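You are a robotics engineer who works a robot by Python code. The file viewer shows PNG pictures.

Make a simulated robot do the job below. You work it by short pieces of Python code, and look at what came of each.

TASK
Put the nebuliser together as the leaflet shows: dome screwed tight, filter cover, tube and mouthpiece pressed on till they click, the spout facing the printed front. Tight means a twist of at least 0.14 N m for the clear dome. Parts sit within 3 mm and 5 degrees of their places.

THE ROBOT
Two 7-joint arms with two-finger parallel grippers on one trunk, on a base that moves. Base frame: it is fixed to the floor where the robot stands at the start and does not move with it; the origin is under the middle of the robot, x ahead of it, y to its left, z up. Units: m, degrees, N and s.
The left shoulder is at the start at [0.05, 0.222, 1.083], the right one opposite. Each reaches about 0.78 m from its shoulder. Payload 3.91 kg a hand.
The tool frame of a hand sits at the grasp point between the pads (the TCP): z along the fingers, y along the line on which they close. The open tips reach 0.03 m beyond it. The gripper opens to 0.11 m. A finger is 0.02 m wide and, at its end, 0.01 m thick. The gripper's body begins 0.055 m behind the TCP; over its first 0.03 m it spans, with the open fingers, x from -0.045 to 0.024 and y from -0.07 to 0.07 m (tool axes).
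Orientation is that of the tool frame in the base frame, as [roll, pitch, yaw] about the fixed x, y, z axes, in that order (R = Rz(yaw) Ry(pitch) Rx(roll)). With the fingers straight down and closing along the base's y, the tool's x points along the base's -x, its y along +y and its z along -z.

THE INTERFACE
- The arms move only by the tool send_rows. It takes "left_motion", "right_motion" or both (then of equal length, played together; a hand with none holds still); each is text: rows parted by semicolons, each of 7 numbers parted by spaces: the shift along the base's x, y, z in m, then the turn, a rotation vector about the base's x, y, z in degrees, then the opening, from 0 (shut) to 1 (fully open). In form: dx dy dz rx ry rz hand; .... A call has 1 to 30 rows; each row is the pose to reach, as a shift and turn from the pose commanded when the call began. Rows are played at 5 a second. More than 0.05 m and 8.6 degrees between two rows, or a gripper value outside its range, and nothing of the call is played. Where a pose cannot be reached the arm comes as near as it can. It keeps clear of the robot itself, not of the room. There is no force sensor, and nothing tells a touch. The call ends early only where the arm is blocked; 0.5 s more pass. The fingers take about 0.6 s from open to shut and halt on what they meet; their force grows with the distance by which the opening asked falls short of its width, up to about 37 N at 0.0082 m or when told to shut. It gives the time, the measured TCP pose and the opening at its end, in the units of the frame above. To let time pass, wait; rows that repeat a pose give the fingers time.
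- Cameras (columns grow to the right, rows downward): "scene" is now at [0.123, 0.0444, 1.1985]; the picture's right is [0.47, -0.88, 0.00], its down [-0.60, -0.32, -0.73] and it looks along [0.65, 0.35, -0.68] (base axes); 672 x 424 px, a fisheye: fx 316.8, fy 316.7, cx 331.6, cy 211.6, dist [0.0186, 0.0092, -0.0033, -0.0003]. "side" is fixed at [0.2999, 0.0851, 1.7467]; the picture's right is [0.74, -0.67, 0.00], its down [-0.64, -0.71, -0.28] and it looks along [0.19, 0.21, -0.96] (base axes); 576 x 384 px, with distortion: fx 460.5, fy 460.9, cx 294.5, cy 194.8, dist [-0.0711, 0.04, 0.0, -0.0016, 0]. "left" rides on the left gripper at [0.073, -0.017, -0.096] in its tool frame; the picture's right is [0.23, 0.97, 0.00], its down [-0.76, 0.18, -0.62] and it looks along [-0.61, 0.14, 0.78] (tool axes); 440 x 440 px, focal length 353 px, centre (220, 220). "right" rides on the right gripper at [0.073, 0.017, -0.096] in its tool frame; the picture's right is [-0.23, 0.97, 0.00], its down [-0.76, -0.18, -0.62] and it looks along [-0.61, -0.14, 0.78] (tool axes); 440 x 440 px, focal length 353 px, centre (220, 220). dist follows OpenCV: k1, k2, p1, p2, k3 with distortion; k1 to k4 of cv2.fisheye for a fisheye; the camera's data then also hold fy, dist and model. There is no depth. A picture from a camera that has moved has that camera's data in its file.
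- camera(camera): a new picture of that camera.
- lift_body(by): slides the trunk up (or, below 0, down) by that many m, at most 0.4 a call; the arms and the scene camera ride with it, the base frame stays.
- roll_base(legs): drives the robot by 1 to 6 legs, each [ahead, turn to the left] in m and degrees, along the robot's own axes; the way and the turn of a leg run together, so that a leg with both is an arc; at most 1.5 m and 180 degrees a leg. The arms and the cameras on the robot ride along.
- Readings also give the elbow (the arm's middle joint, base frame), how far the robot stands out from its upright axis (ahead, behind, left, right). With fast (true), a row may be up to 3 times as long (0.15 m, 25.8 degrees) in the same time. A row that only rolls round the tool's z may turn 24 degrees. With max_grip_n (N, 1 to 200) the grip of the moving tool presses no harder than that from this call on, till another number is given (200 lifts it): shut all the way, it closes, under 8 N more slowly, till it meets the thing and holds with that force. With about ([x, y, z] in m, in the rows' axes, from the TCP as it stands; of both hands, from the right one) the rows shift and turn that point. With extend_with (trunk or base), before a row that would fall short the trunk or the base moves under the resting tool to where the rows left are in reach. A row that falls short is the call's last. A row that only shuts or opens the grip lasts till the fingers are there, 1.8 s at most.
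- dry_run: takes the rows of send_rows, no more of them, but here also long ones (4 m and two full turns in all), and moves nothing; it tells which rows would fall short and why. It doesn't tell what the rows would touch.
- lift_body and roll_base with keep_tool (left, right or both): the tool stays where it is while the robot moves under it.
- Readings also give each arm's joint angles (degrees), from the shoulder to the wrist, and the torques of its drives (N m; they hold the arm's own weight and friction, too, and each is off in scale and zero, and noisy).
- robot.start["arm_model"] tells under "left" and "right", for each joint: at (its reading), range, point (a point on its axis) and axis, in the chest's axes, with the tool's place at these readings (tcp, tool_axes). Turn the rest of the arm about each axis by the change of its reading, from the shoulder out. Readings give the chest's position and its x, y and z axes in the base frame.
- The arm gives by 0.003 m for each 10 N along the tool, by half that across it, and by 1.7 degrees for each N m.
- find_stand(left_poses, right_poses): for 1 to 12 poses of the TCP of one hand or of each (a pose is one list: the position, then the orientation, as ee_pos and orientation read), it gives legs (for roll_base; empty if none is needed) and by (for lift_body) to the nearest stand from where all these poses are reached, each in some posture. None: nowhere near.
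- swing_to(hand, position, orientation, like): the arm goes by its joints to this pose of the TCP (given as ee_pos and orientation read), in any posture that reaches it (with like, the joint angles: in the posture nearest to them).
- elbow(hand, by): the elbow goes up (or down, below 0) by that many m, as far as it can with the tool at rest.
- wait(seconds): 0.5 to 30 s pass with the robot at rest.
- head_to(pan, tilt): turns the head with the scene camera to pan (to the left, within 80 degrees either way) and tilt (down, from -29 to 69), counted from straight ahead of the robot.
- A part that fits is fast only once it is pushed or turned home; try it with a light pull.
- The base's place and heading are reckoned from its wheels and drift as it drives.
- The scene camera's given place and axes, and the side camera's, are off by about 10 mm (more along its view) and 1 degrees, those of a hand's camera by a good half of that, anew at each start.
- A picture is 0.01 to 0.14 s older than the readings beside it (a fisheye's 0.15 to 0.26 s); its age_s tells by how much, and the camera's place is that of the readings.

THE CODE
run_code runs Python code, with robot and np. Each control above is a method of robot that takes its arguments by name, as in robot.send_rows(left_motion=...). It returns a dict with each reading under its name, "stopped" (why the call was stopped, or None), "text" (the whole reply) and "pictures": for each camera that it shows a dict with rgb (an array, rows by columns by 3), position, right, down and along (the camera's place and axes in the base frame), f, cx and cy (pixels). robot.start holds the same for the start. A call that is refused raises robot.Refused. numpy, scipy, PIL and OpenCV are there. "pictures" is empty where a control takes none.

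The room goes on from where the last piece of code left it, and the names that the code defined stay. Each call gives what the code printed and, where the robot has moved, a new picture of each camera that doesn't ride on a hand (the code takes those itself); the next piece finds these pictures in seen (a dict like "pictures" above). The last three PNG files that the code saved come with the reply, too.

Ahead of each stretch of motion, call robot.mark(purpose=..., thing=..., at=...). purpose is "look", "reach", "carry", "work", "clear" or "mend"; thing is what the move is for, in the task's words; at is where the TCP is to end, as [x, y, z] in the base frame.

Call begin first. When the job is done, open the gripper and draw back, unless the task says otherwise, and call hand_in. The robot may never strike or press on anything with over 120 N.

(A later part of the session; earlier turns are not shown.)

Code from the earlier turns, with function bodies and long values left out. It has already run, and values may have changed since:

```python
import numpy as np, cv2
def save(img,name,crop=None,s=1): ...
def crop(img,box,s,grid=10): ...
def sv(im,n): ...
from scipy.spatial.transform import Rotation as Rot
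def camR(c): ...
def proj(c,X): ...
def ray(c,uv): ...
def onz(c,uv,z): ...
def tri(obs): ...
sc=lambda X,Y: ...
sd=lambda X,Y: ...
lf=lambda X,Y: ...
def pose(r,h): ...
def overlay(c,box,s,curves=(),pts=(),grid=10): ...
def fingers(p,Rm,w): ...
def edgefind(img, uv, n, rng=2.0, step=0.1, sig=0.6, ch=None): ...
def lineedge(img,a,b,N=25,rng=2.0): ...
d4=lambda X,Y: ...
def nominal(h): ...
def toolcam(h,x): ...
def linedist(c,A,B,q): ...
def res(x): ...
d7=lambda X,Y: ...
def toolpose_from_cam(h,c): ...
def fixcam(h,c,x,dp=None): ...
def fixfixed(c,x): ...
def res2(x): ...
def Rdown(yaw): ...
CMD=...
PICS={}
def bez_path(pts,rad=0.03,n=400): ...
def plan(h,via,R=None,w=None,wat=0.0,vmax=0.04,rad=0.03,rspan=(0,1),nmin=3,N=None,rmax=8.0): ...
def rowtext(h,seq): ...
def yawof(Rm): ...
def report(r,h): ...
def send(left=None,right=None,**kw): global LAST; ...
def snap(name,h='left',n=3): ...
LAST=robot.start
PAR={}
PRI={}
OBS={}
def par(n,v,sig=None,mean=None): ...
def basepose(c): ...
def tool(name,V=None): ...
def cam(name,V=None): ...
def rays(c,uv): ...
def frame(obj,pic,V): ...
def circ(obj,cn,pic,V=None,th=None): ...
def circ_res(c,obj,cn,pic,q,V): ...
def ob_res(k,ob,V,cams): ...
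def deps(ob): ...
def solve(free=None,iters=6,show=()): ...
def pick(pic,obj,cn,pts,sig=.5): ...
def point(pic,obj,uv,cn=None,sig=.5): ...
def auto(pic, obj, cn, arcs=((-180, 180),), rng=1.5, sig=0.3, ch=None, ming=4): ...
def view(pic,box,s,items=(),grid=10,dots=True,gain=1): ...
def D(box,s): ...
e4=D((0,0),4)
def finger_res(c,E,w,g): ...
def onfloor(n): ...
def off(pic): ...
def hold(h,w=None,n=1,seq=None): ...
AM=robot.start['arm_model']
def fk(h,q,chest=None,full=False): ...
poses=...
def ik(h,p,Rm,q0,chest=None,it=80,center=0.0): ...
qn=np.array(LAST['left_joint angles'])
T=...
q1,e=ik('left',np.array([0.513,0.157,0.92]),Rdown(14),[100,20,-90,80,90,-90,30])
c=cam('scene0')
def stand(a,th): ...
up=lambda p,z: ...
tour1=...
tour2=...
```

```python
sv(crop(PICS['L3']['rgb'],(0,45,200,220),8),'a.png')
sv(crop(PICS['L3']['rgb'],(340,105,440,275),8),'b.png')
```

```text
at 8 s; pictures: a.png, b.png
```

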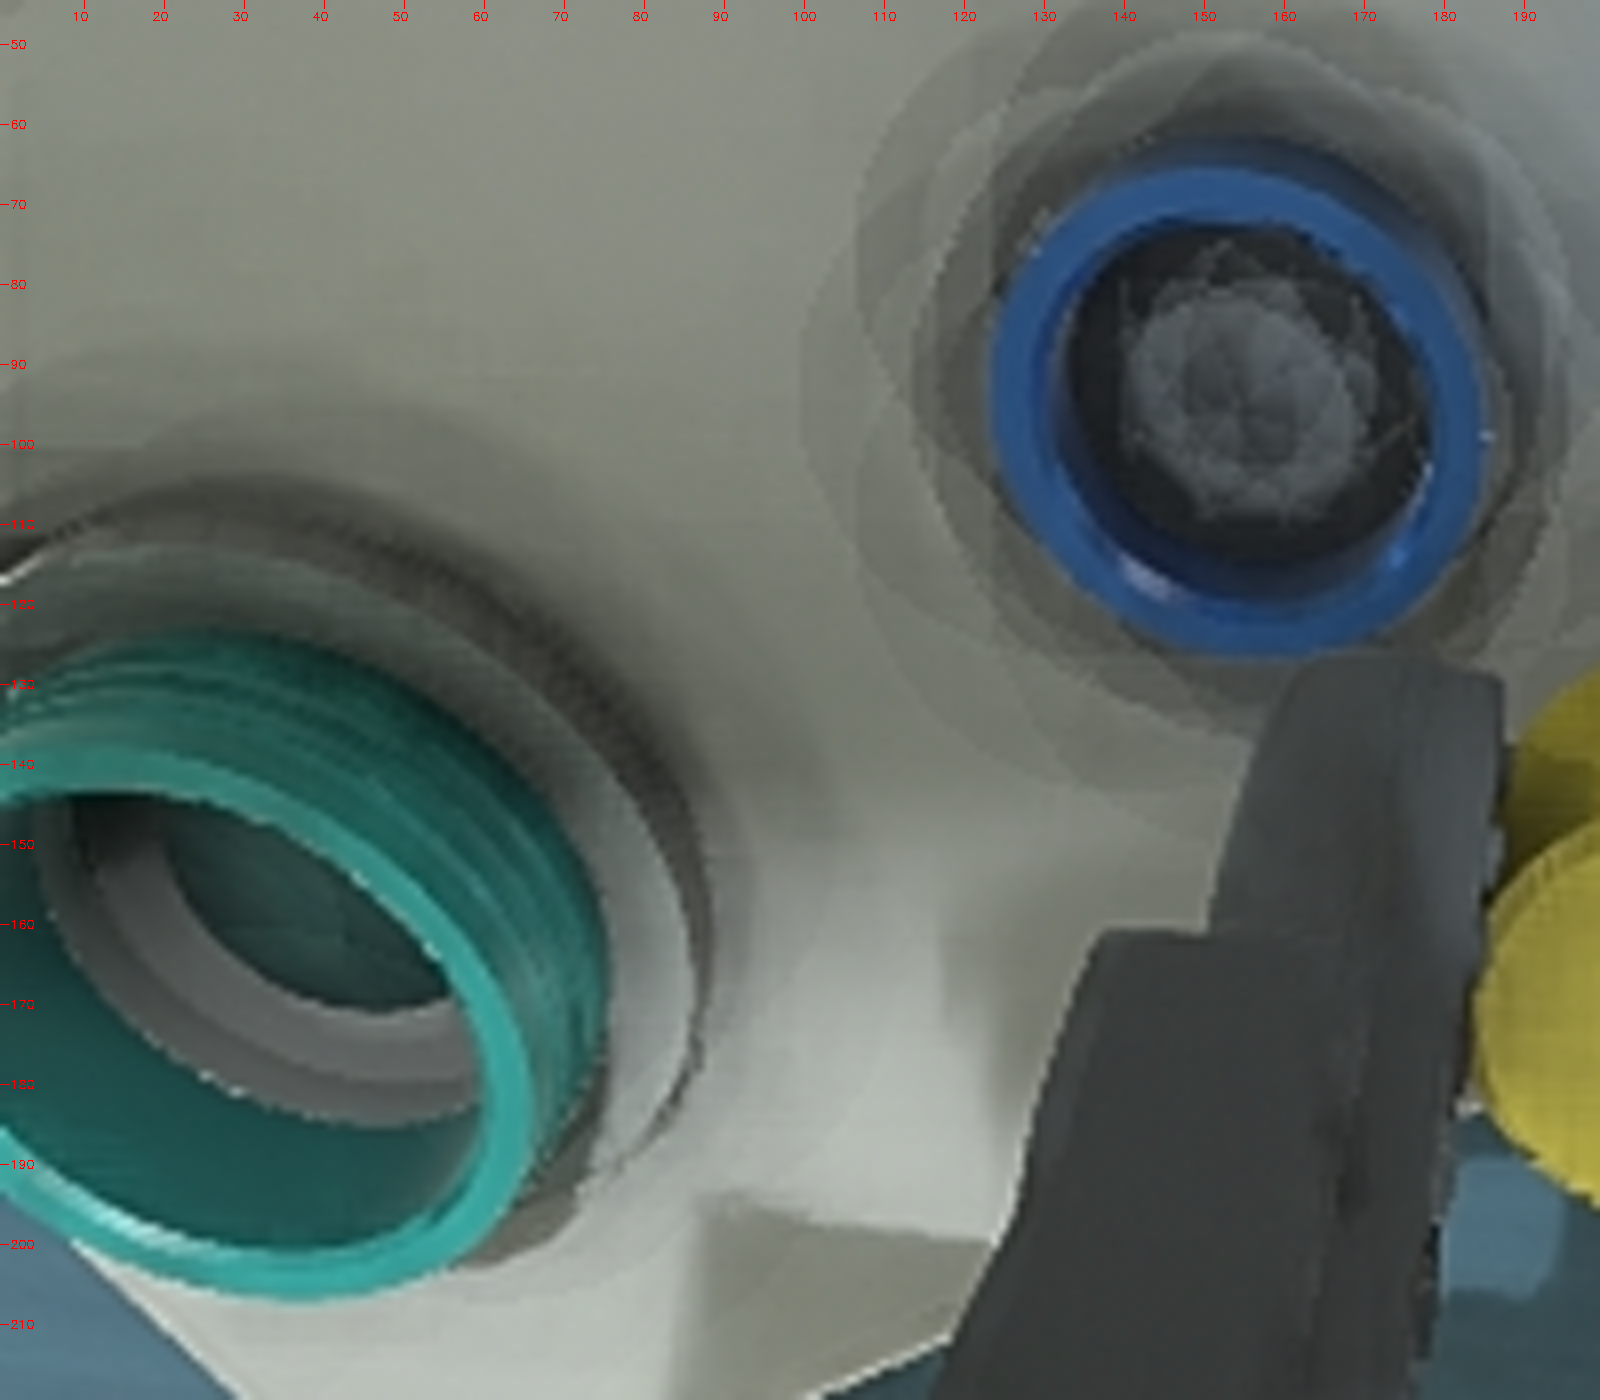

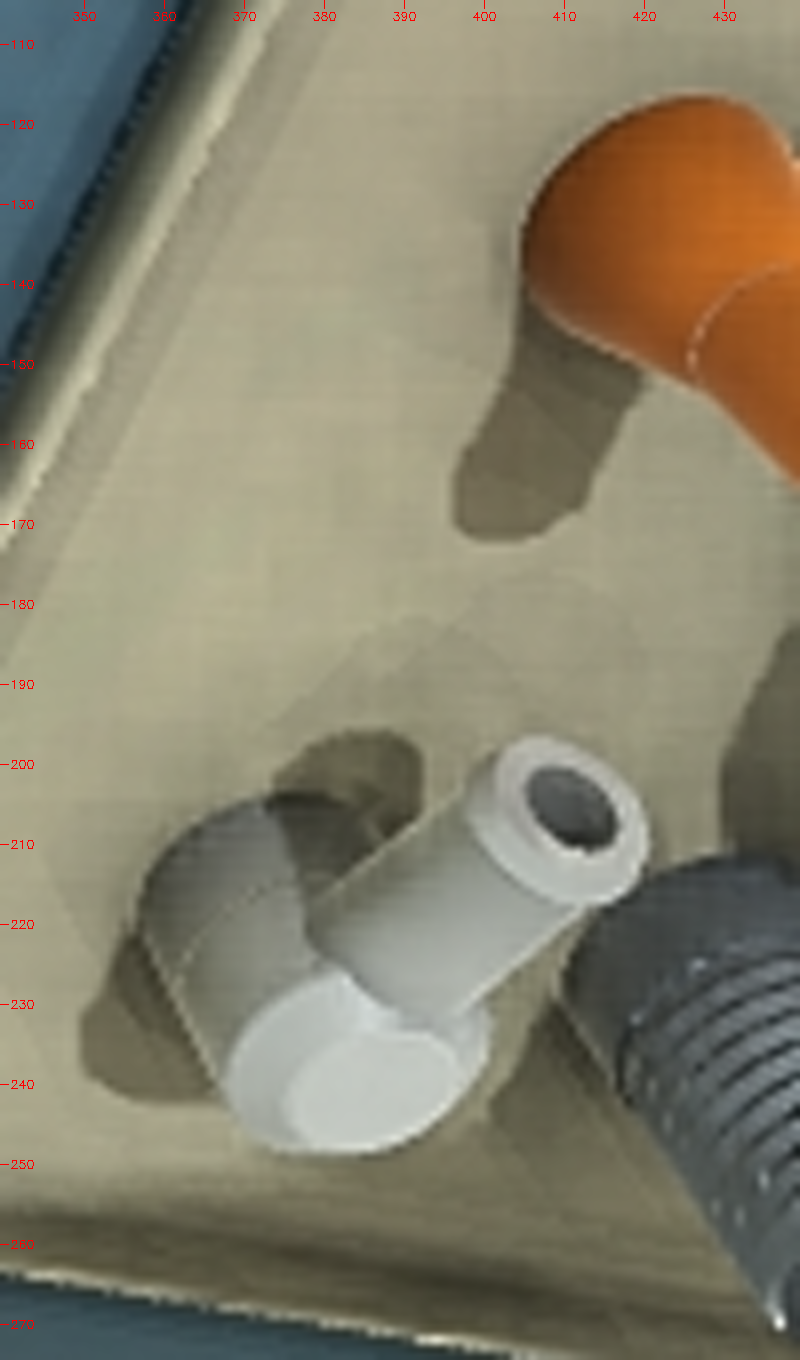

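```python
a8=D((0,45),8);b8=D((340,105),8)
par('ring.out',[.016,0],[.01,1e-6]);par('ring.in',[.013,0],[.01,1e-6]);par('ring.bot',[.016,-.007]);par('ring.ib',[.012,-.007])
pick('L3','ring','ring.out',a8((1210,168),(1080,210),(992,380),(1050,560),(1240,660),(1440,580),(1484,430),(1400,245)))
pick('L3','ring','ring.in',a8((1220,218),(1090,262),(1035,380),(1080,535),(1240,620),(1390,570),(1436,440),(1370,280)),.8)
pick('L3','ring','ring.bot',a8((1235,137),(1150,155),(1370,180),(1460,275)),.7)
pick('L3','ring','ring.ib',a8((1068,370),(1110,490),(1250,566),(1370,530)),.7)
par('hold.out',[.022,0],[.01,1e-6]);par('hold.in',[.019,0],[.01,1e-6]);par('hold.bot',[.022,-.016]);par('hold.ib',[.019,-.016]);par('hold.fl',[.028,-.016]);par('hold.flb',[.028,-.022]);par('hold.well',[.015,-.022])
pick('L3','hold','hold.out',a8((100,742),(280,785),(440,905),(535,1110),(470,1255),(300,1302),(130,1265),(10,1190)))
pick('L3','hold','hold.in',a8((100,792),(270,830),(420,940),(484,1110),(440,1220),(300,1262),(140,1230),(10,1150)),.8)
pick('L3','hold','hold.bot',a8((200,630),(380,665),(540,800),(610,990),(60,655)),.7)
pick('L3','hold','hold.ib',a8((35,860),(90,980),(210,1078),(380,1128),(465,1115)),.7)
pick('L3','hold','hold.fl',a8((170,545),(400,590),(600,750),(695,980),(660,1130),(20,575)),.7)
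pick('L3','hold','hold.flb',a8((200,505),(430,555),(640,730),(710,920)),1)
pick('L3','hold','hold.well',a8((160,820),(220,935),(370,1010),(440,998)),.7)
pick('L3','cone','cone.bot',b8((700,95),(600,130),(535,200),(522,265),(770,120)))
pick('L3','cone','cone.mid',b8((692,360),(720,300),(780,267)))
par('mp.bot',[.0135,0],[.01,1e-6]);par('mp.mid',[.0135,.013]);par('tube.bot',[.0145,0],[.01,1e-6]);par('tube.mid',[.0145,.013])
pick('L3','mp','mp.bot',b8((295,792),(200,820),(145,885),(137,925),(360,810)))
pick('L3','mp','mp.mid',b8((178,980),(215,920),(290,884)))
pick('L3','mp','mp.sh',b8((225,1080),(250,1020),(320,972),(260,1140),(490,1040)))
pick('L3','mp','mp.top',b8((285,1110),(320,1055),(400,1032),(460,1070),(420,1130),(340,1154)))
point('L3','spout',b8((571,808))[0],None,.3)
pick('L3','tube','tube.bot',b8((745,855),(660,875),(590,925),(566,985)));pick('L3','tube','tube.mid',b8((617,1065),(645,1005),(705,963)),.7)
pick('L3','held_yel','yel.top',e4((858,795),(735,690),(980,690),(858,582)));pick('L3','held_yel','yel.bot',e4((858,500),(780,530),(935,530)))
solve(show=('ring','hold'))
auto('L3','ring','ring.out',[(-180,180)],rng=1.2);auto('L3','hold','hold.out',[(-180,180)],rng=1.2);auto('L3','hold','hold.in',[(-70,70)],rng=1.2);auto('L3','ring','ring.in',[(-70,70)],rng=1.2)
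auto('L3','held_yel','yel.top',[(70,290)]);auto('L3','held_yel','yel.bot',[(-60,60)]);auto('L3','cone','cone.bot',[(-80,80)],rng=1.2)
solve(show=('',))
sv(view('L3',(0,45,260,220),6,[(k.split('.')[0],k) for k in PAR if k[:5] in('ring.','hold.')]),'a.png')
robot.mark(purpose='mend',thing='yellow filter',at=list(CMD['left']['p']))
r=robot.roll_base(legs=[[0.08,-20]],keep_tool='left');LAST=r;print(r['text'])
```

```text
cost 133.9 worst [(('L2', 'held_yel', 'yel.top'), np.float64(3.3)), (('L1', 'yel', 'yel.top'), np.float64(3.2)), (('L0', 'yel', 'yel.bot'), np.float64(2.9)), (('L1', 'dome', 'dome.bot'), np.float64(2.4))]
  ring [514.4 156.8 828.5] +- [1.3 0.5 2.8]
  hold [576.3 109.6 849.8] +- [2.6 1.  3.1]
  ring.out [16.1  0. ] +- [0.3 0. ]
  ring.in [13.3  0. ] +- [0.3 0. ]
  hold.out [21.7 -0. ] +- [0.4 0. ]
  ring.bot [ 15.4 -10.2] +- [1.  3.9]
  ring.ib [11.9 -5.8] +- [0.6 1.9]
  hold.in [18.4 -0. ] +- [0.4 0. ]
  hold.bot [ 21.8 -16.7] +- [0.6 1. ]
  hold.ib [ 18.6 -18. ] +- [0.9 1.3]
  hold.fl [ 27.6 -17.1] +- [0.6 0.9]
  hold.flb [ 26.4 -25.6] +- [1.2 2.4]
  hold.well [ 12.2 -24.1] +- [0.8 1.5]
cost 187.4 worst [(('L3', 'ring', 'ring.in'), np.float64(5.0)), (('L3', 'held_yel', 'yel.top'), np.float64(5.0)), (('L3', 'hold', 'hold.in'), np.float64(3.4)), (('L2', 'held_yel', 'yel.top'), np.float64(3.4))]
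  mount_left [-5.4  2.3  2.1 -5.9 -4.  -1.1] +- [0.3 0.2 0.3 1.1 2.2 1.5]
  mount_right [  6.    0.2 -12.4  -2.5  -2.5   0.6] +- [0.5 1.  0.4 4.2 4.3 5.2]
  fing [  9.7   0.6  23.1 -55.7   0.8] +- [0.1 4.1 2.2 1.9 0.1]
  mount_scene [-3.4 -9.7  5.   0.4 -2.2 -4. ] +- [3.8 3.1 3.6 5.1 6.6 5. ]
  mount_side [-1.6 -7.2  3.8 -2.7 10.6  1.6] +- [5.9 5.5 4.4 5.8 6.2 3.6]
  yel [417.7 390.7 763.6] +- [0.5 0.4 0.8]
  yel.bot [11.6  0. ] +- [0.1 0. ]
  yel.top [11.6 17.4] +- [0.1 0.4]
  dome [471.  410.9 763.5] +- [0.7 0.4 0.8]
  dome.bot [27.2 -0. ] +- [0.4 0. ]
  dome.top [ 9.5 71.7] +- [0.3 0.7]
  dome.hole [ 6.  71.9] +- [0.1 0.6]
  dome.sh [26.9 46. ] +- [0.1 0.7]
  dome.sk [27.1 14. ] +- [0.3 0.9]
  dome.nk [10.2 59.8] +- [0.4 0.9]
  pose_L1 [-0.1  0.2  0.  -0.4  0.4  0.8] +- [0.3 0.3 0.3 1.2 1.3 1.3]
  pose_L0 [ 0.2  0.2  0.3  0.1 -1.4 -0.1] +- [0.4 0.4 0.4 1.2 1.3 1.2]
  floor [763.5] +- [0.8]
  cup [433.6 541.6 763.6] +- [0.7 1.  0.8]
  cup.bot [17.9  0. ] +- [0.6 0. ]
  cup.top [21.1 35. ] +- [0.2 0.7]
  cup.in [16.2 34.6] +- [0.2 0.7]
  cup.fl [20.4 21.6] +- [0.5 1. ]
  cov [520.  497.  763.5] +- [0.9 0.8 0.8]
  cov.bot [20.3 -0. ] +- [0.7 0. ]
  cov.top [19.7 23.7] +- [0.3 0.8]
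  cone [472.4 345.7 763.5] +- [0.6 0.4 0.8]
  cone.bot [11.8 -0. ] +- [0.2 0. ]
  cone.top [ 6.3 46.3] +- [0.2 0.6]
  cone.mid [ 6.8 23.9] +- [0.7 1.2]
  tube [535.6 421.  763.5] +- [0.8 0.5 0.8]
  tube.top [ 8.1 61.9] +- [0.3 0.6]
  tube.sh [14.7 48.3] +- [0.3 1. ]
  mp [551.2 369.4 763.6] +- [0.7 0.5 0.8]
  mp.top [ 8.7 33.7] +- [0.2 0.5]
  mp.sh [13.5 28.7] +- [0.2 0.5]
  spout [515.2 360.1 797.2] +- [0.6 0.5 0.8]
  ring [514.1 156.6 828.7] +- [1.3 0.5 2.8]
  hold [576.2 109.5 850. ] +- [2.6 1.  3. ]
  pose_L2 [ 0.2 -0.7 -0.3 -0.1  0.1 -0.4] +- [0.4 0.4 0.4 1.5 1.5 1.5]
  held_yel [-1.6  0.1 38.8] +- [0.4 0.1 0.8]
  ring.out [16.1 -0. ] +- [0.3 0. ]
  ring.in [13.1  0. ] +- [0.2 0. ]
  hold.out [21.6  0. ] +- [0.4 0. ]
  pose_L3 [-0.2  0.3 -0.1  0.   0.5  0. ] +- [0.4 0.4 0.4 1.3 1.4 1.4]
  ring.bot [ 15.2 -10.4] +- [1.  3.8]
  ring.ib [11.8 -5.5] +- [0.6 1.9]
  hold.in [18.5 -0. ] +- [0.4 0. ]
  hold.bot [ 21.8 -17. ] +- [0.6 1. ]
  hold.ib [ 18.7 -18.4] +- [0.9 1.4]
  hold.fl [ 27.6 -17.3] +- [0.6 0.9]
  hold.flb [ 26.4 -25.8] +- [1.2 2.4]
  hold.well [ 12.2 -24.4] +- [0.8 1.4]
  mp.bot [13.6  0. ] +- [0.3 0. ]
  mp.mid [14. 15.] +- [1.1 1.5]
  tube.bot [14.5 -0. ] +- [0.4 0. ]
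  tube.mid [15.  14.5] +- [1.3 1.6]
clock: 11.6
left_ee_pos: [0.4999, 0.1858, 0.9193]
left_orientation: [-179.9, -0.2, -166.2]
left_grip_width: 0.0227
left_joint angles: [-45.0, 99.6, 46.7, 125.8, 96.6, -87.1, 76.4]
left_joint torques: [5.07, 7.44, 3.19, -0.15, 0.01, -0.05, 0.04]
left_elbow: [0.3521, 0.4322, 1.1216]
right_ee_pos: [0.3975, -0.1277, 1.0406]
right_orientation: [179.9, 0.0, 159.7]
right_grip_width: 0.1098
right_joint angles: [102.4, 14.0, -75.0, 103.1, -73.7, 104.2, -87.0]
right_joint torques: [12.82, 0.4, 4.36, -1.13, 0.16, -0.04, -0.07]
right_elbow: [0.2945, -0.3917, 1.1543]
trunk travel left (down, up): [-0.327, 0.155]
robot x, y, heading: [0.0746, -0.0137, -19.9]
stands out: [0.401, 0.293, 0.58, 0.332]
chest position: [0.0758, -0.0137, 1.0844]
chest axes: [[0.9392, -0.3433, 0.0], [0.3433, 0.9392, 0.0], [0.0, -0.0001, 1.0]]
head pan, tilt: [28.1, 42.8]
at 12 s; pictures: scene, side, a.png
```

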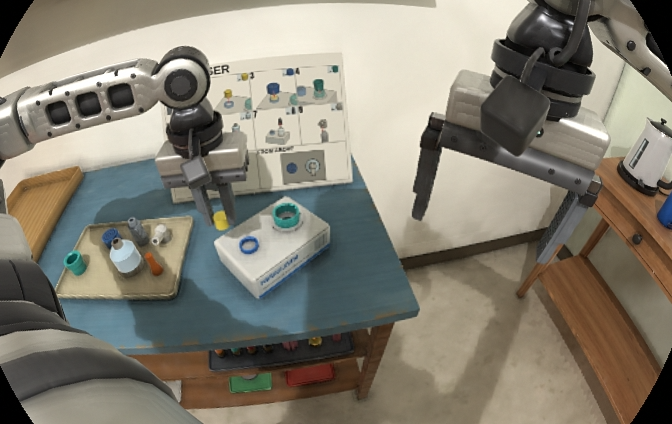

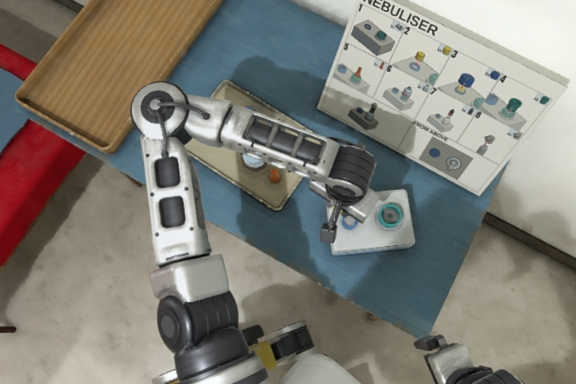

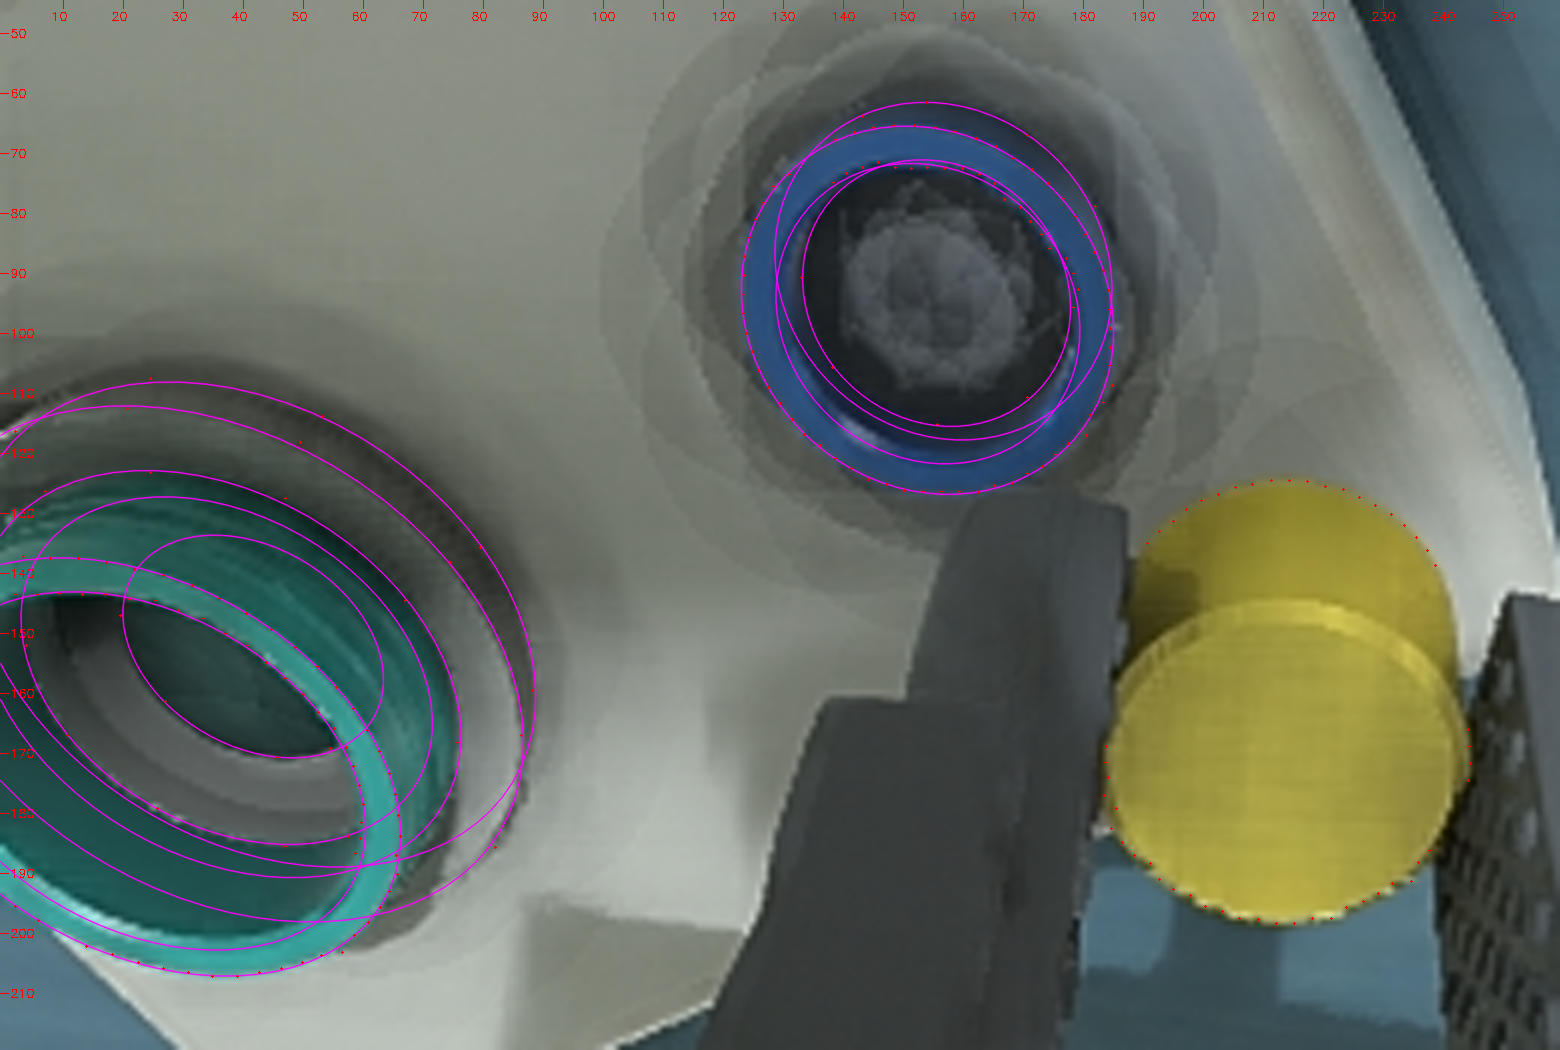

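```python
for c in PICS.values(): c['era']=0
par('odo',[0,0,0],[.01,.01,.02])
def odoT(V):
    o=V['odo'];Q=Rot.from_euler('z',o[2]).as_matrix();piv=np.array([.5,.2,0]);return Q,piv-Q@piv+np.array([o[0],o[1],0])
def tool(name,V=None):
    V=V or PAR;c=PICS[name];p,Rm=basepose(c)
    if 'pose_'+name not in PAR: par('pose_'+name,np.zeros(6),[.0006]*3+[.0017]*3)
    d=V.get('pose_'+name,np.zeros(6));p,Rm=p+d[:3],Rot.from_rotvec(d[3:]).as_matrix()@Rm
    if c.get('era')==0: Q,t=odoT(V);p,Rm=Q@p+t,Q@Rm
    return p,Rm
def cam(name,V=None):
    V=V or PAR;c=PICS[name];h=c['hand']
    if h in('scene','side'):
        x=V['mount_'+h]
        if h=='scene':
            Z=camR(c).T@camR(PICS['scene0']);x=np.r_[Z@x[:3],Z@x[3:]]
        d=fixfixed(c,x)
        if h=='side' or c.get('era')==0:
            Q,t=odoT(V);d.update(position=Q@d['position']+t,right=Q@d['right'],down=Q@d['down'],along=Q@d['along'])
        return d
    p,Rm=tool(name,V);tc=toolcam(h,V['mount_'+h]);d=dict(c)
    d.update(position=p+Rm@tc['position'],right=Rm@tc['right'],down=Rm@tc['down'],along=Rm@tc['along'],cx=219.5,cy=219.5);return d
def deps(ob):
    if ob['kind']=='fing': return {'mount_'+ob['hand'],'fing'}
    c=PICS[ob['pic']]
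    return {'mount_'+c['hand'],'pose_'+ob['pic'],ob.get('obj'),ob.get('cn')}|set(ob.get('deps',()))|({'odo'} if c.get('era')==0 or c['hand']=='side' else set())
def solve(free=None,iters=6,show=()):
    for ob in OBS.values():
        if 'pic' in ob and PICS[ob['pic']]['hand'] in CMD: tool(ob['pic'])
    names=[n for n in PAR if free is None or n in free];idx={};k=0
    for n in names: idx[n]=k;k+=len(PAR[n])
    obs=[(key,ob,[n for n in deps(ob) if n in idx]) for key,ob in OBS.items()];obs=[o for o in obs if o[2]]
    for it in range(iters):
        H=np.zeros((k,k));g=np.zeros(k);cost=0;cams={};cc={}
        for key,ob,dn in obs:
            r=ob_res(key,ob,PAR,cams);w=1/np.sqrt(1+(r/2.5)**2) if it>1 else np.ones(len(r));cols=[];J=[]
            for n in dn:
                for j in range(len(PAR[n])):
                    V=dict(PAR);V[n]=PAR[n].copy();V[n][j]+=1e-6
                    cm=cc.setdefault((n,j),{}) if n[:5] in('mount','pose_','odo') else cams
                    J.append((ob_res(key,ob,V,cm)-r)/1e-6);cols.append(idx[n]+j)
            J=np.array(J).T*w[:,None];H[np.ix_(cols,cols)]+=J.T@J;g[cols]+=J.T@(r*w);cost+=(r*w)@(r*w);ob['rms']=float(np.sqrt(r@r))
        for n in names:
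            m,s=PRI.get(n,(PAR[n],np.full(len(PAR[n]),.05)));i=np.arange(len(m))+idx[n];H[i,i]+=1/s**2;g[i]+=(PAR[n]-m)/s**2;cost+=(((PAR[n]-m)/s)**2).sum()
        dx=-np.linalg.solve(H,g)
        for n in names: PAR[n]=PAR[n]+dx[idx[n]:idx[n]+len(PAR[n])]
        if abs(dx).max()<2e-5 and it>1: break
    sg=np.sqrt(np.diag(np.linalg.inv(H)));print('cost %.1f'%cost,'worst',[(key,round(ob['rms'],1)) for key,ob,_ in sorted(obs,key=lambda o:-o[1]['rms'])[:4]])
    for n in names:
        if any(n.startswith(s) for s in show): print(' ',n,np.round(PAR[n]*1e3,1),'+-',np.round(sg[idx[n]:idx[n]+len(PAR[n])]*1e3,1))
p,Rm=pose(LAST,'left');CMD['left'].update(p=p,R=Rdown(14));p,Rm=pose(LAST,'right');CMD['right'].update(p=p,R=Rdown(-20.1))
snap('L4');snap('scene1','scene')
CMD['left']['p']=tool('L4')[0].copy();PICS['L4']['cmd']=dict(CMD['left']);print(tool('L4'),yawof(tool('L4')[1]))
# shift between the two hand pictures, by local matching, carries the old edge points over
def carry(src,dst,objs,win=14):
    A=cv2.cvtColor(PICS[src]['rgb'],cv2.COLOR_RGB2GRAY);B=cv2.cvtColor(PICS[dst]['rgb'],cv2.COLOR_RGB2GRAY)
    for key,ob in list(OBS.items()):
        if ob.get('pic')==src and ob.get('obj') in objs and 'q' in ob:
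            q=np.atleast_2d(ob['q']).astype(np.float32)
            q2,st,err=cv2.calcOpticalFlowPyrLK(A,B,q.reshape(-1,1,2),None,winSize=(2*win+1,)*2,maxLevel=2)
            q2=q2.reshape(-1,2).astype(float);d=q2-q;ok=(st.ravel()==1)&(np.linalg.norm(d-np.median(d,0),axis=1)<1.0)&(q2.min(1)>8)&(q2.max(1)<432)
            if ok.sum()==0: continue
            o2=dict(ob,pic=dst,q=q2[ok] if ob['kind']=='circ' else q2[0]);OBS[(dst,)+key[1:]]=o2;print(key,np.round(np.median(d,0),2),ok.sum())
carry('L3','L4',('ring','hold','mp','spout','cone','tube'))
solve(show=('odo','ring','hold ','pose_L4'))
sv(view('L4',(0,0,440,330),4,[('ring','ring.out'),('hold','hold.out'),('mp','mp.bot'),('cone','cone.bot'),('held_yel','yel.top')],grid=20),'a.png')
sv(view('scene1',(200,185,340,305),10,[('ring','ring.out'),('hold','hold.out'),('hold','hold.fl')]),'b.png')
sv(view('scene1',(50,205,200,305),10,[('dome','dome.top'),('cup','cup.top'),('cov','cov.top'),('tube','tube.top'),('cone','cone.top'),('mp','mp.top')]),'c.png')
```

```text
L4 cam-tool minus cmd mm [-0.2 -0.4 -0.9] [-0.09  0.09 -0.19]
(array([0.4998, 0.1856, 0.9189]), array([[-0.9711, -0.2386, -0.0022],
       [-0.2386,  0.9711, -0.002 ],
       [ 0.0027, -0.0015, -1.    ]])) 13.803080682024751
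('L3', 'hold', 'hold.out') [3.16 3.08] 26
('L3', 'hold', 'hold.in') [3.17 3.11] 14
('L3', 'hold', 'hold.ib') [3.13 3.12] 3
('L3', 'hold', 'hold.well') [3.15 3.12] 3
('L3', 'mp', 'mp.bot') [2.14 1.06] 5
('L3', 'mp', 'mp.mid') [2.29 1.15] 3
('L3', 'mp', 'mp.sh') [2.54 1.39] 4
('L3', 'spout', None, 'c') [2.31 0.85] 1
('L3', 'tube', 'tube.bot') [2.18 0.75] 3
('L3', 'tube', 'tube.mid') [2.47 0.85] 3
cost 205.6 worst [(('L3', 'ring', 'ring.in'), 5.0), (('L3', 'held_yel', 'yel.top'), 4.9), (('L4', 'hold', 'hold.in'), 3.7), (('L3', 'hold', 'hold.in'), 3.4)]
  ring [512.8 157.6 828.7] +- [1.3 0.7 2.8]
  ring.out [16.1 -0. ] +- [0.3 0. ]
  ring.in [13.1  0. ] +- [0.2 0. ]
  ring.bot [ 15.2 -10.4] +- [1.  3.8]
  ring.ib [11.9 -5.5] +- [0.6 1.9]
  odo [-1.3  1.   0.9] +- [0.8 0.8 2.7]
  pose_L4 [ 0.  -0.  -0.1  0.4  0.6 -0. ] +- [0.6 0.6 0.4 1.4 1.6 1.7]
at 12 s; pictures: a.png, b.png, c.png
```

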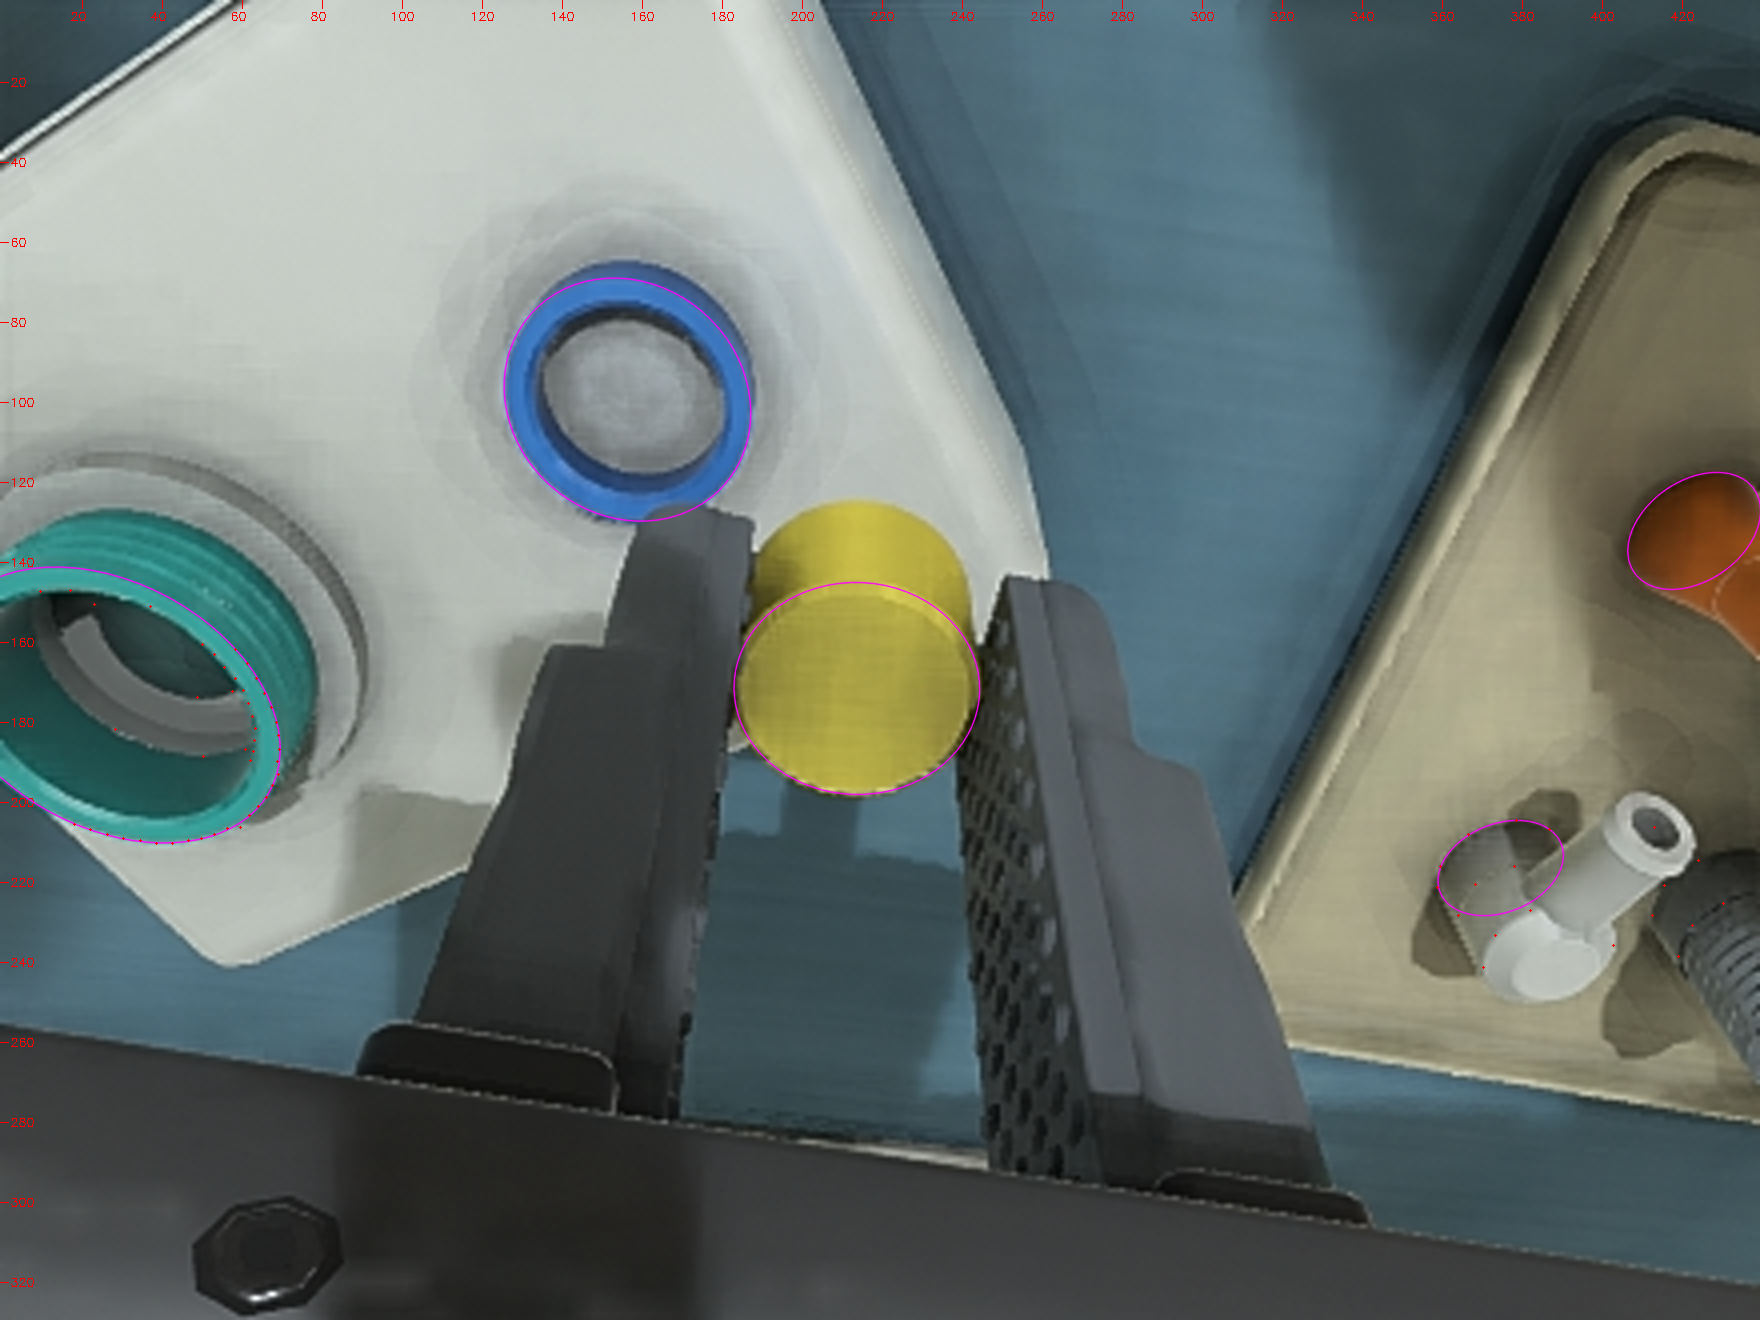

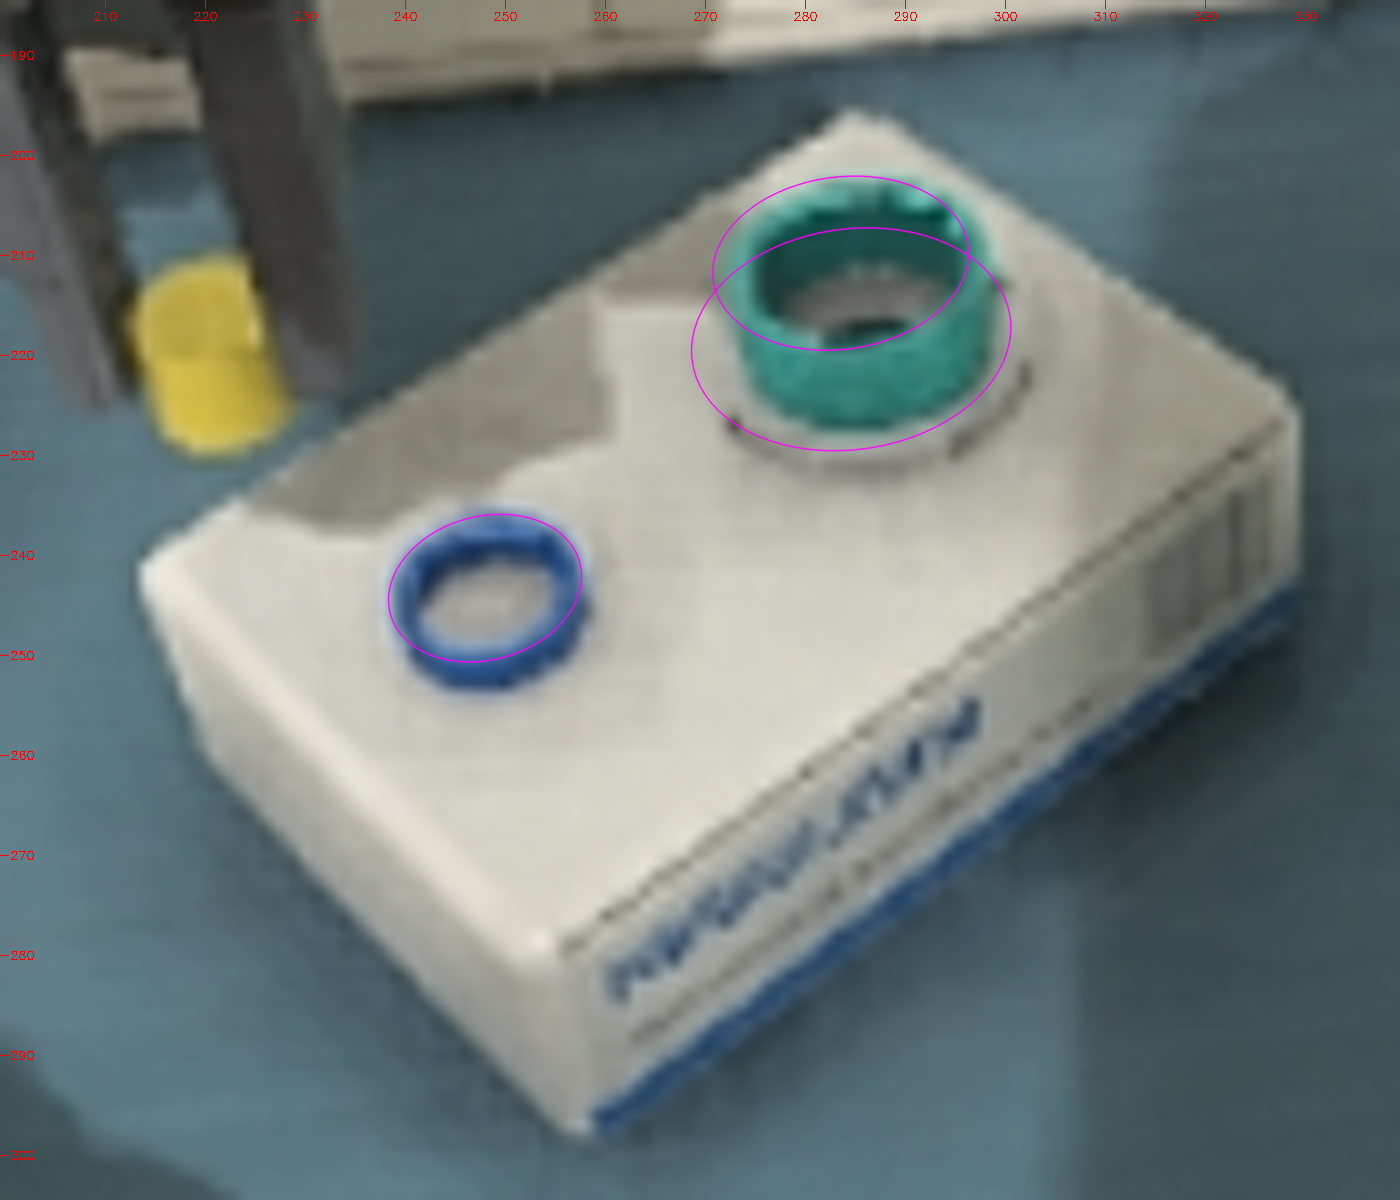

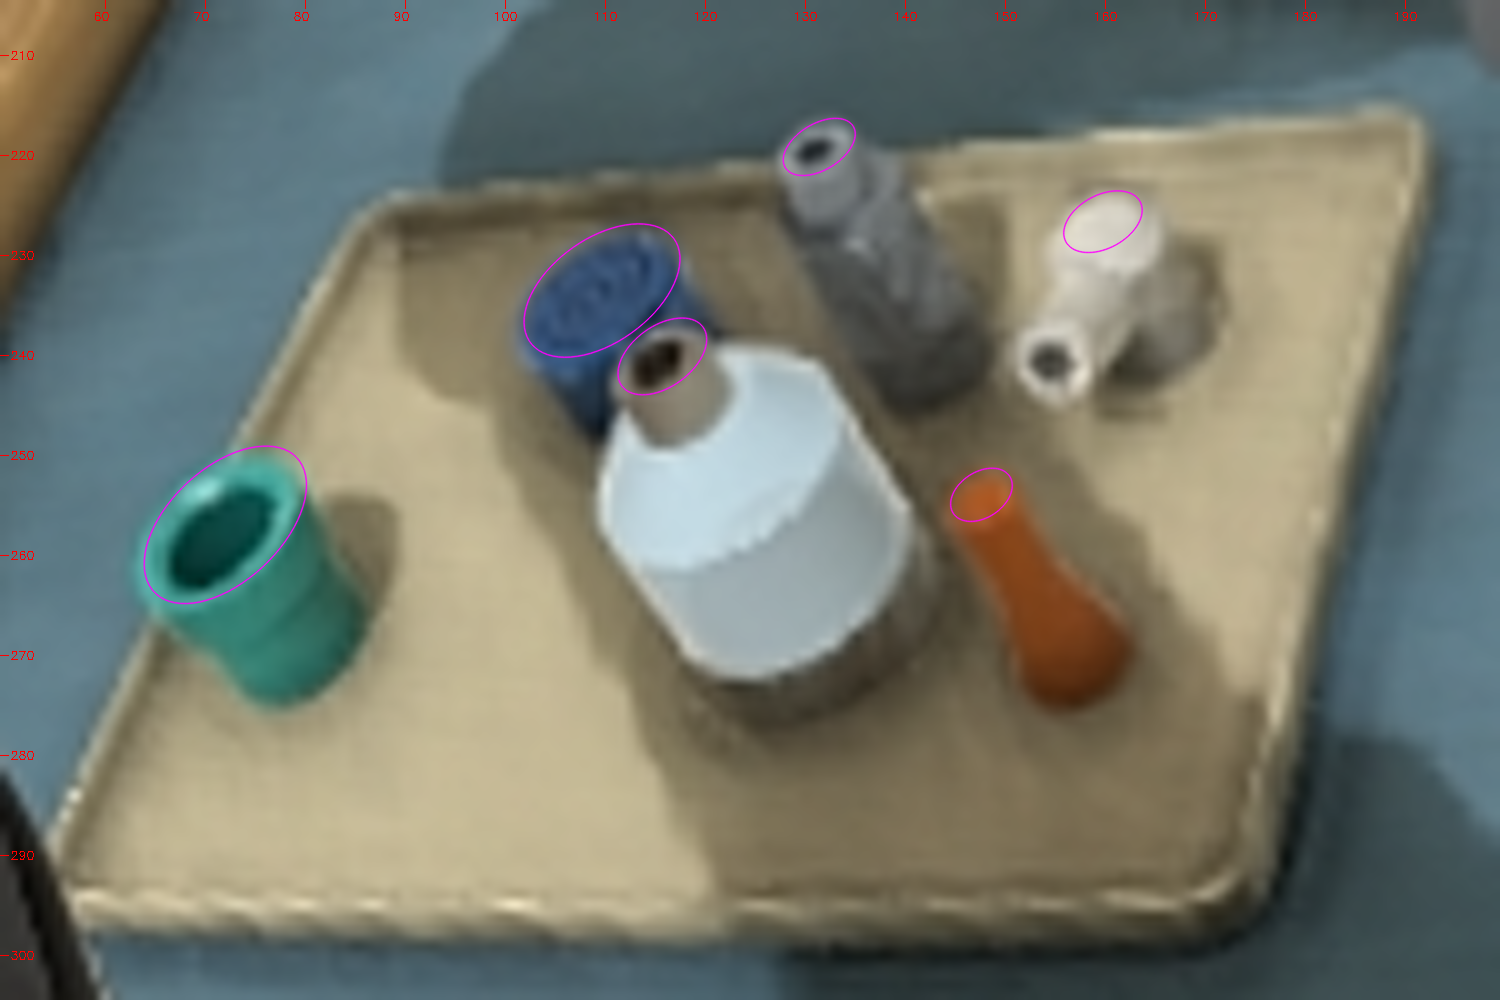

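```python
s10=D((200,185),10);t10=D((50,205),10)
pick('scene1','hold','hold.out',s10((865,180),(727,275),(990,255),(780,200),(950,200)),.6);pick('scene1','hold','hold.bot',s10((860,432),(770,405),(960,395)),.6)
pick('scene1','hold','hold.in',s10((755,280),(780,322),(955,250),(850,207)),.8)
point('scene1','ring',s10((489,590))[0],None,.4)
for n,cn,uv in(('dome','dome.hole',(657,359)),('tube','tube.top',(814,151)),('cov','cov.top',(598,295)),('cup','cup.top',(219,533)),('spout',None,(1051,362)),('cone','cone.top',(977,497))): point('scene1',n,t10(uv)[0],cn,.4)
OBS.pop(('scene0','hold',None,'c'))
auto('L4','ring','ring.out',[(-130,100)],rng=1.5);auto('L4','ring','ring.bot',[(-60,60)],rng=1.5);auto('L4','ring','ring.ib',[(110,250)],rng=1.5)
auto('L4','hold','hold.bot',[(-70,70)],rng=1.5);auto('L4','hold','hold.fl',[(-70,70)],rng=1.5);auto('L4','hold','hold.flb',[(-50,50)],rng=1.5);auto('L4','hold','hold.out',rng=1.2)
OBS.pop(('L3','ring','ring.in'));OBS.pop(('L3','ring','ring.bot'))
solve(show=('odo','ring','hold','pose_L4','held','floor'))
def aim(held,pic,target):
    # commanded TCP position that puts the held part's bottom centre on target
    O,F=frame(held,pic,PAR);return PICS[pic]['cmd']['p']+np.array(target)-O
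tgt=aim('held_yel','L4',PAR['ring']+[0,0,0.012])
seq=plan('left',[tgt+[0,0,0.02],tgt],rad=0.02,vmax=0.02)
robot.mark(purpose='carry',thing='yellow filter',at=list(tgt-[0,0,0.019]))
r=send(left=seq);snap('L5');snap('scene2','scene')
sv(view('L5',(130,60,300,220),8,[('ring','ring.out'),('ring','ring.bot'),('held_yel','yel.top'),('held_yel','yel.bot')]),'a.png')
sv(crop(PICS['L5']['rgb'],(0,100,170,280),7),'b.png')
```

```text
cost 208.2 worst [(('L3', 'held_yel', 'yel.top'), 4.9), (('L4', 'hold', 'hold.in'), 3.8), (('L4', 'ring', 'ring.out'), 3.5), (('L2', 'held_yel', 'yel.top'), 3.4)]
  floor [763.5] +- [0.8]
  ring [513.1 157.8 827.4] +- [0.8 0.6 1.7]
  hold [578.5 109.4 845.5] +- [1.3 0.5 1.4]
  held_yel [-1.5  0.1 38.9] +- [0.4 0.1 0.7]
  ring.out [16.2  0. ] +- [0.2 0. ]
  ring.in [13.  0.] +- [10.  0.]
  hold.out [22.2  0. ] +- [0.2 0. ]
  ring.bot [16.2 -7.7] +- [0.4 1.3]
  ring.ib [12.5 -7.4] +- [0.4 0.9]
  hold.in [19. -0.] +- [0.2 0. ]
  hold.bot [ 22.3 -17.5] +- [0.3 0.4]
  hold.ib [ 19.4 -19.1] +- [0.7 1.1]
  hold.fl [ 28.1 -17.7] +- [0.3 0.4]
  hold.flb [ 27.9 -24. ] +- [0.6 1. ]
  hold.well [ 12.3 -24.8] +- [0.6 1.2]
  odo [-1.5  1.   1.9] +- [0.6 0.7 2.1]
  pose_L4 [-0.1 -0.1 -0.1  0.9  1.   0.5] +- [0.5 0.5 0.4 1.2 1.5 1.6]
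left t 13.1 pos [0.5125 0.1564 0.8786] err mm [ 0.6 -1.   0.2] rot err [-0.15  0.17 -0.2 ] yaw 13.8 w 0.0227 stopped None
   q [-49.2, 109.7, 40.1, 123.1, 95.3, -74.1, 80.1] tau [5.82, 6.16, 3.1, -0.04, 0.03, 0.07, 0.12] chest [0.0765, -0.0148, 1.0844]
L5 cam-tool minus cmd mm [-0.2  0.9 -1.1] [-0.14  0.21 -0.27]
at 13 s; pictures: scene, side, a.png, b.png
```

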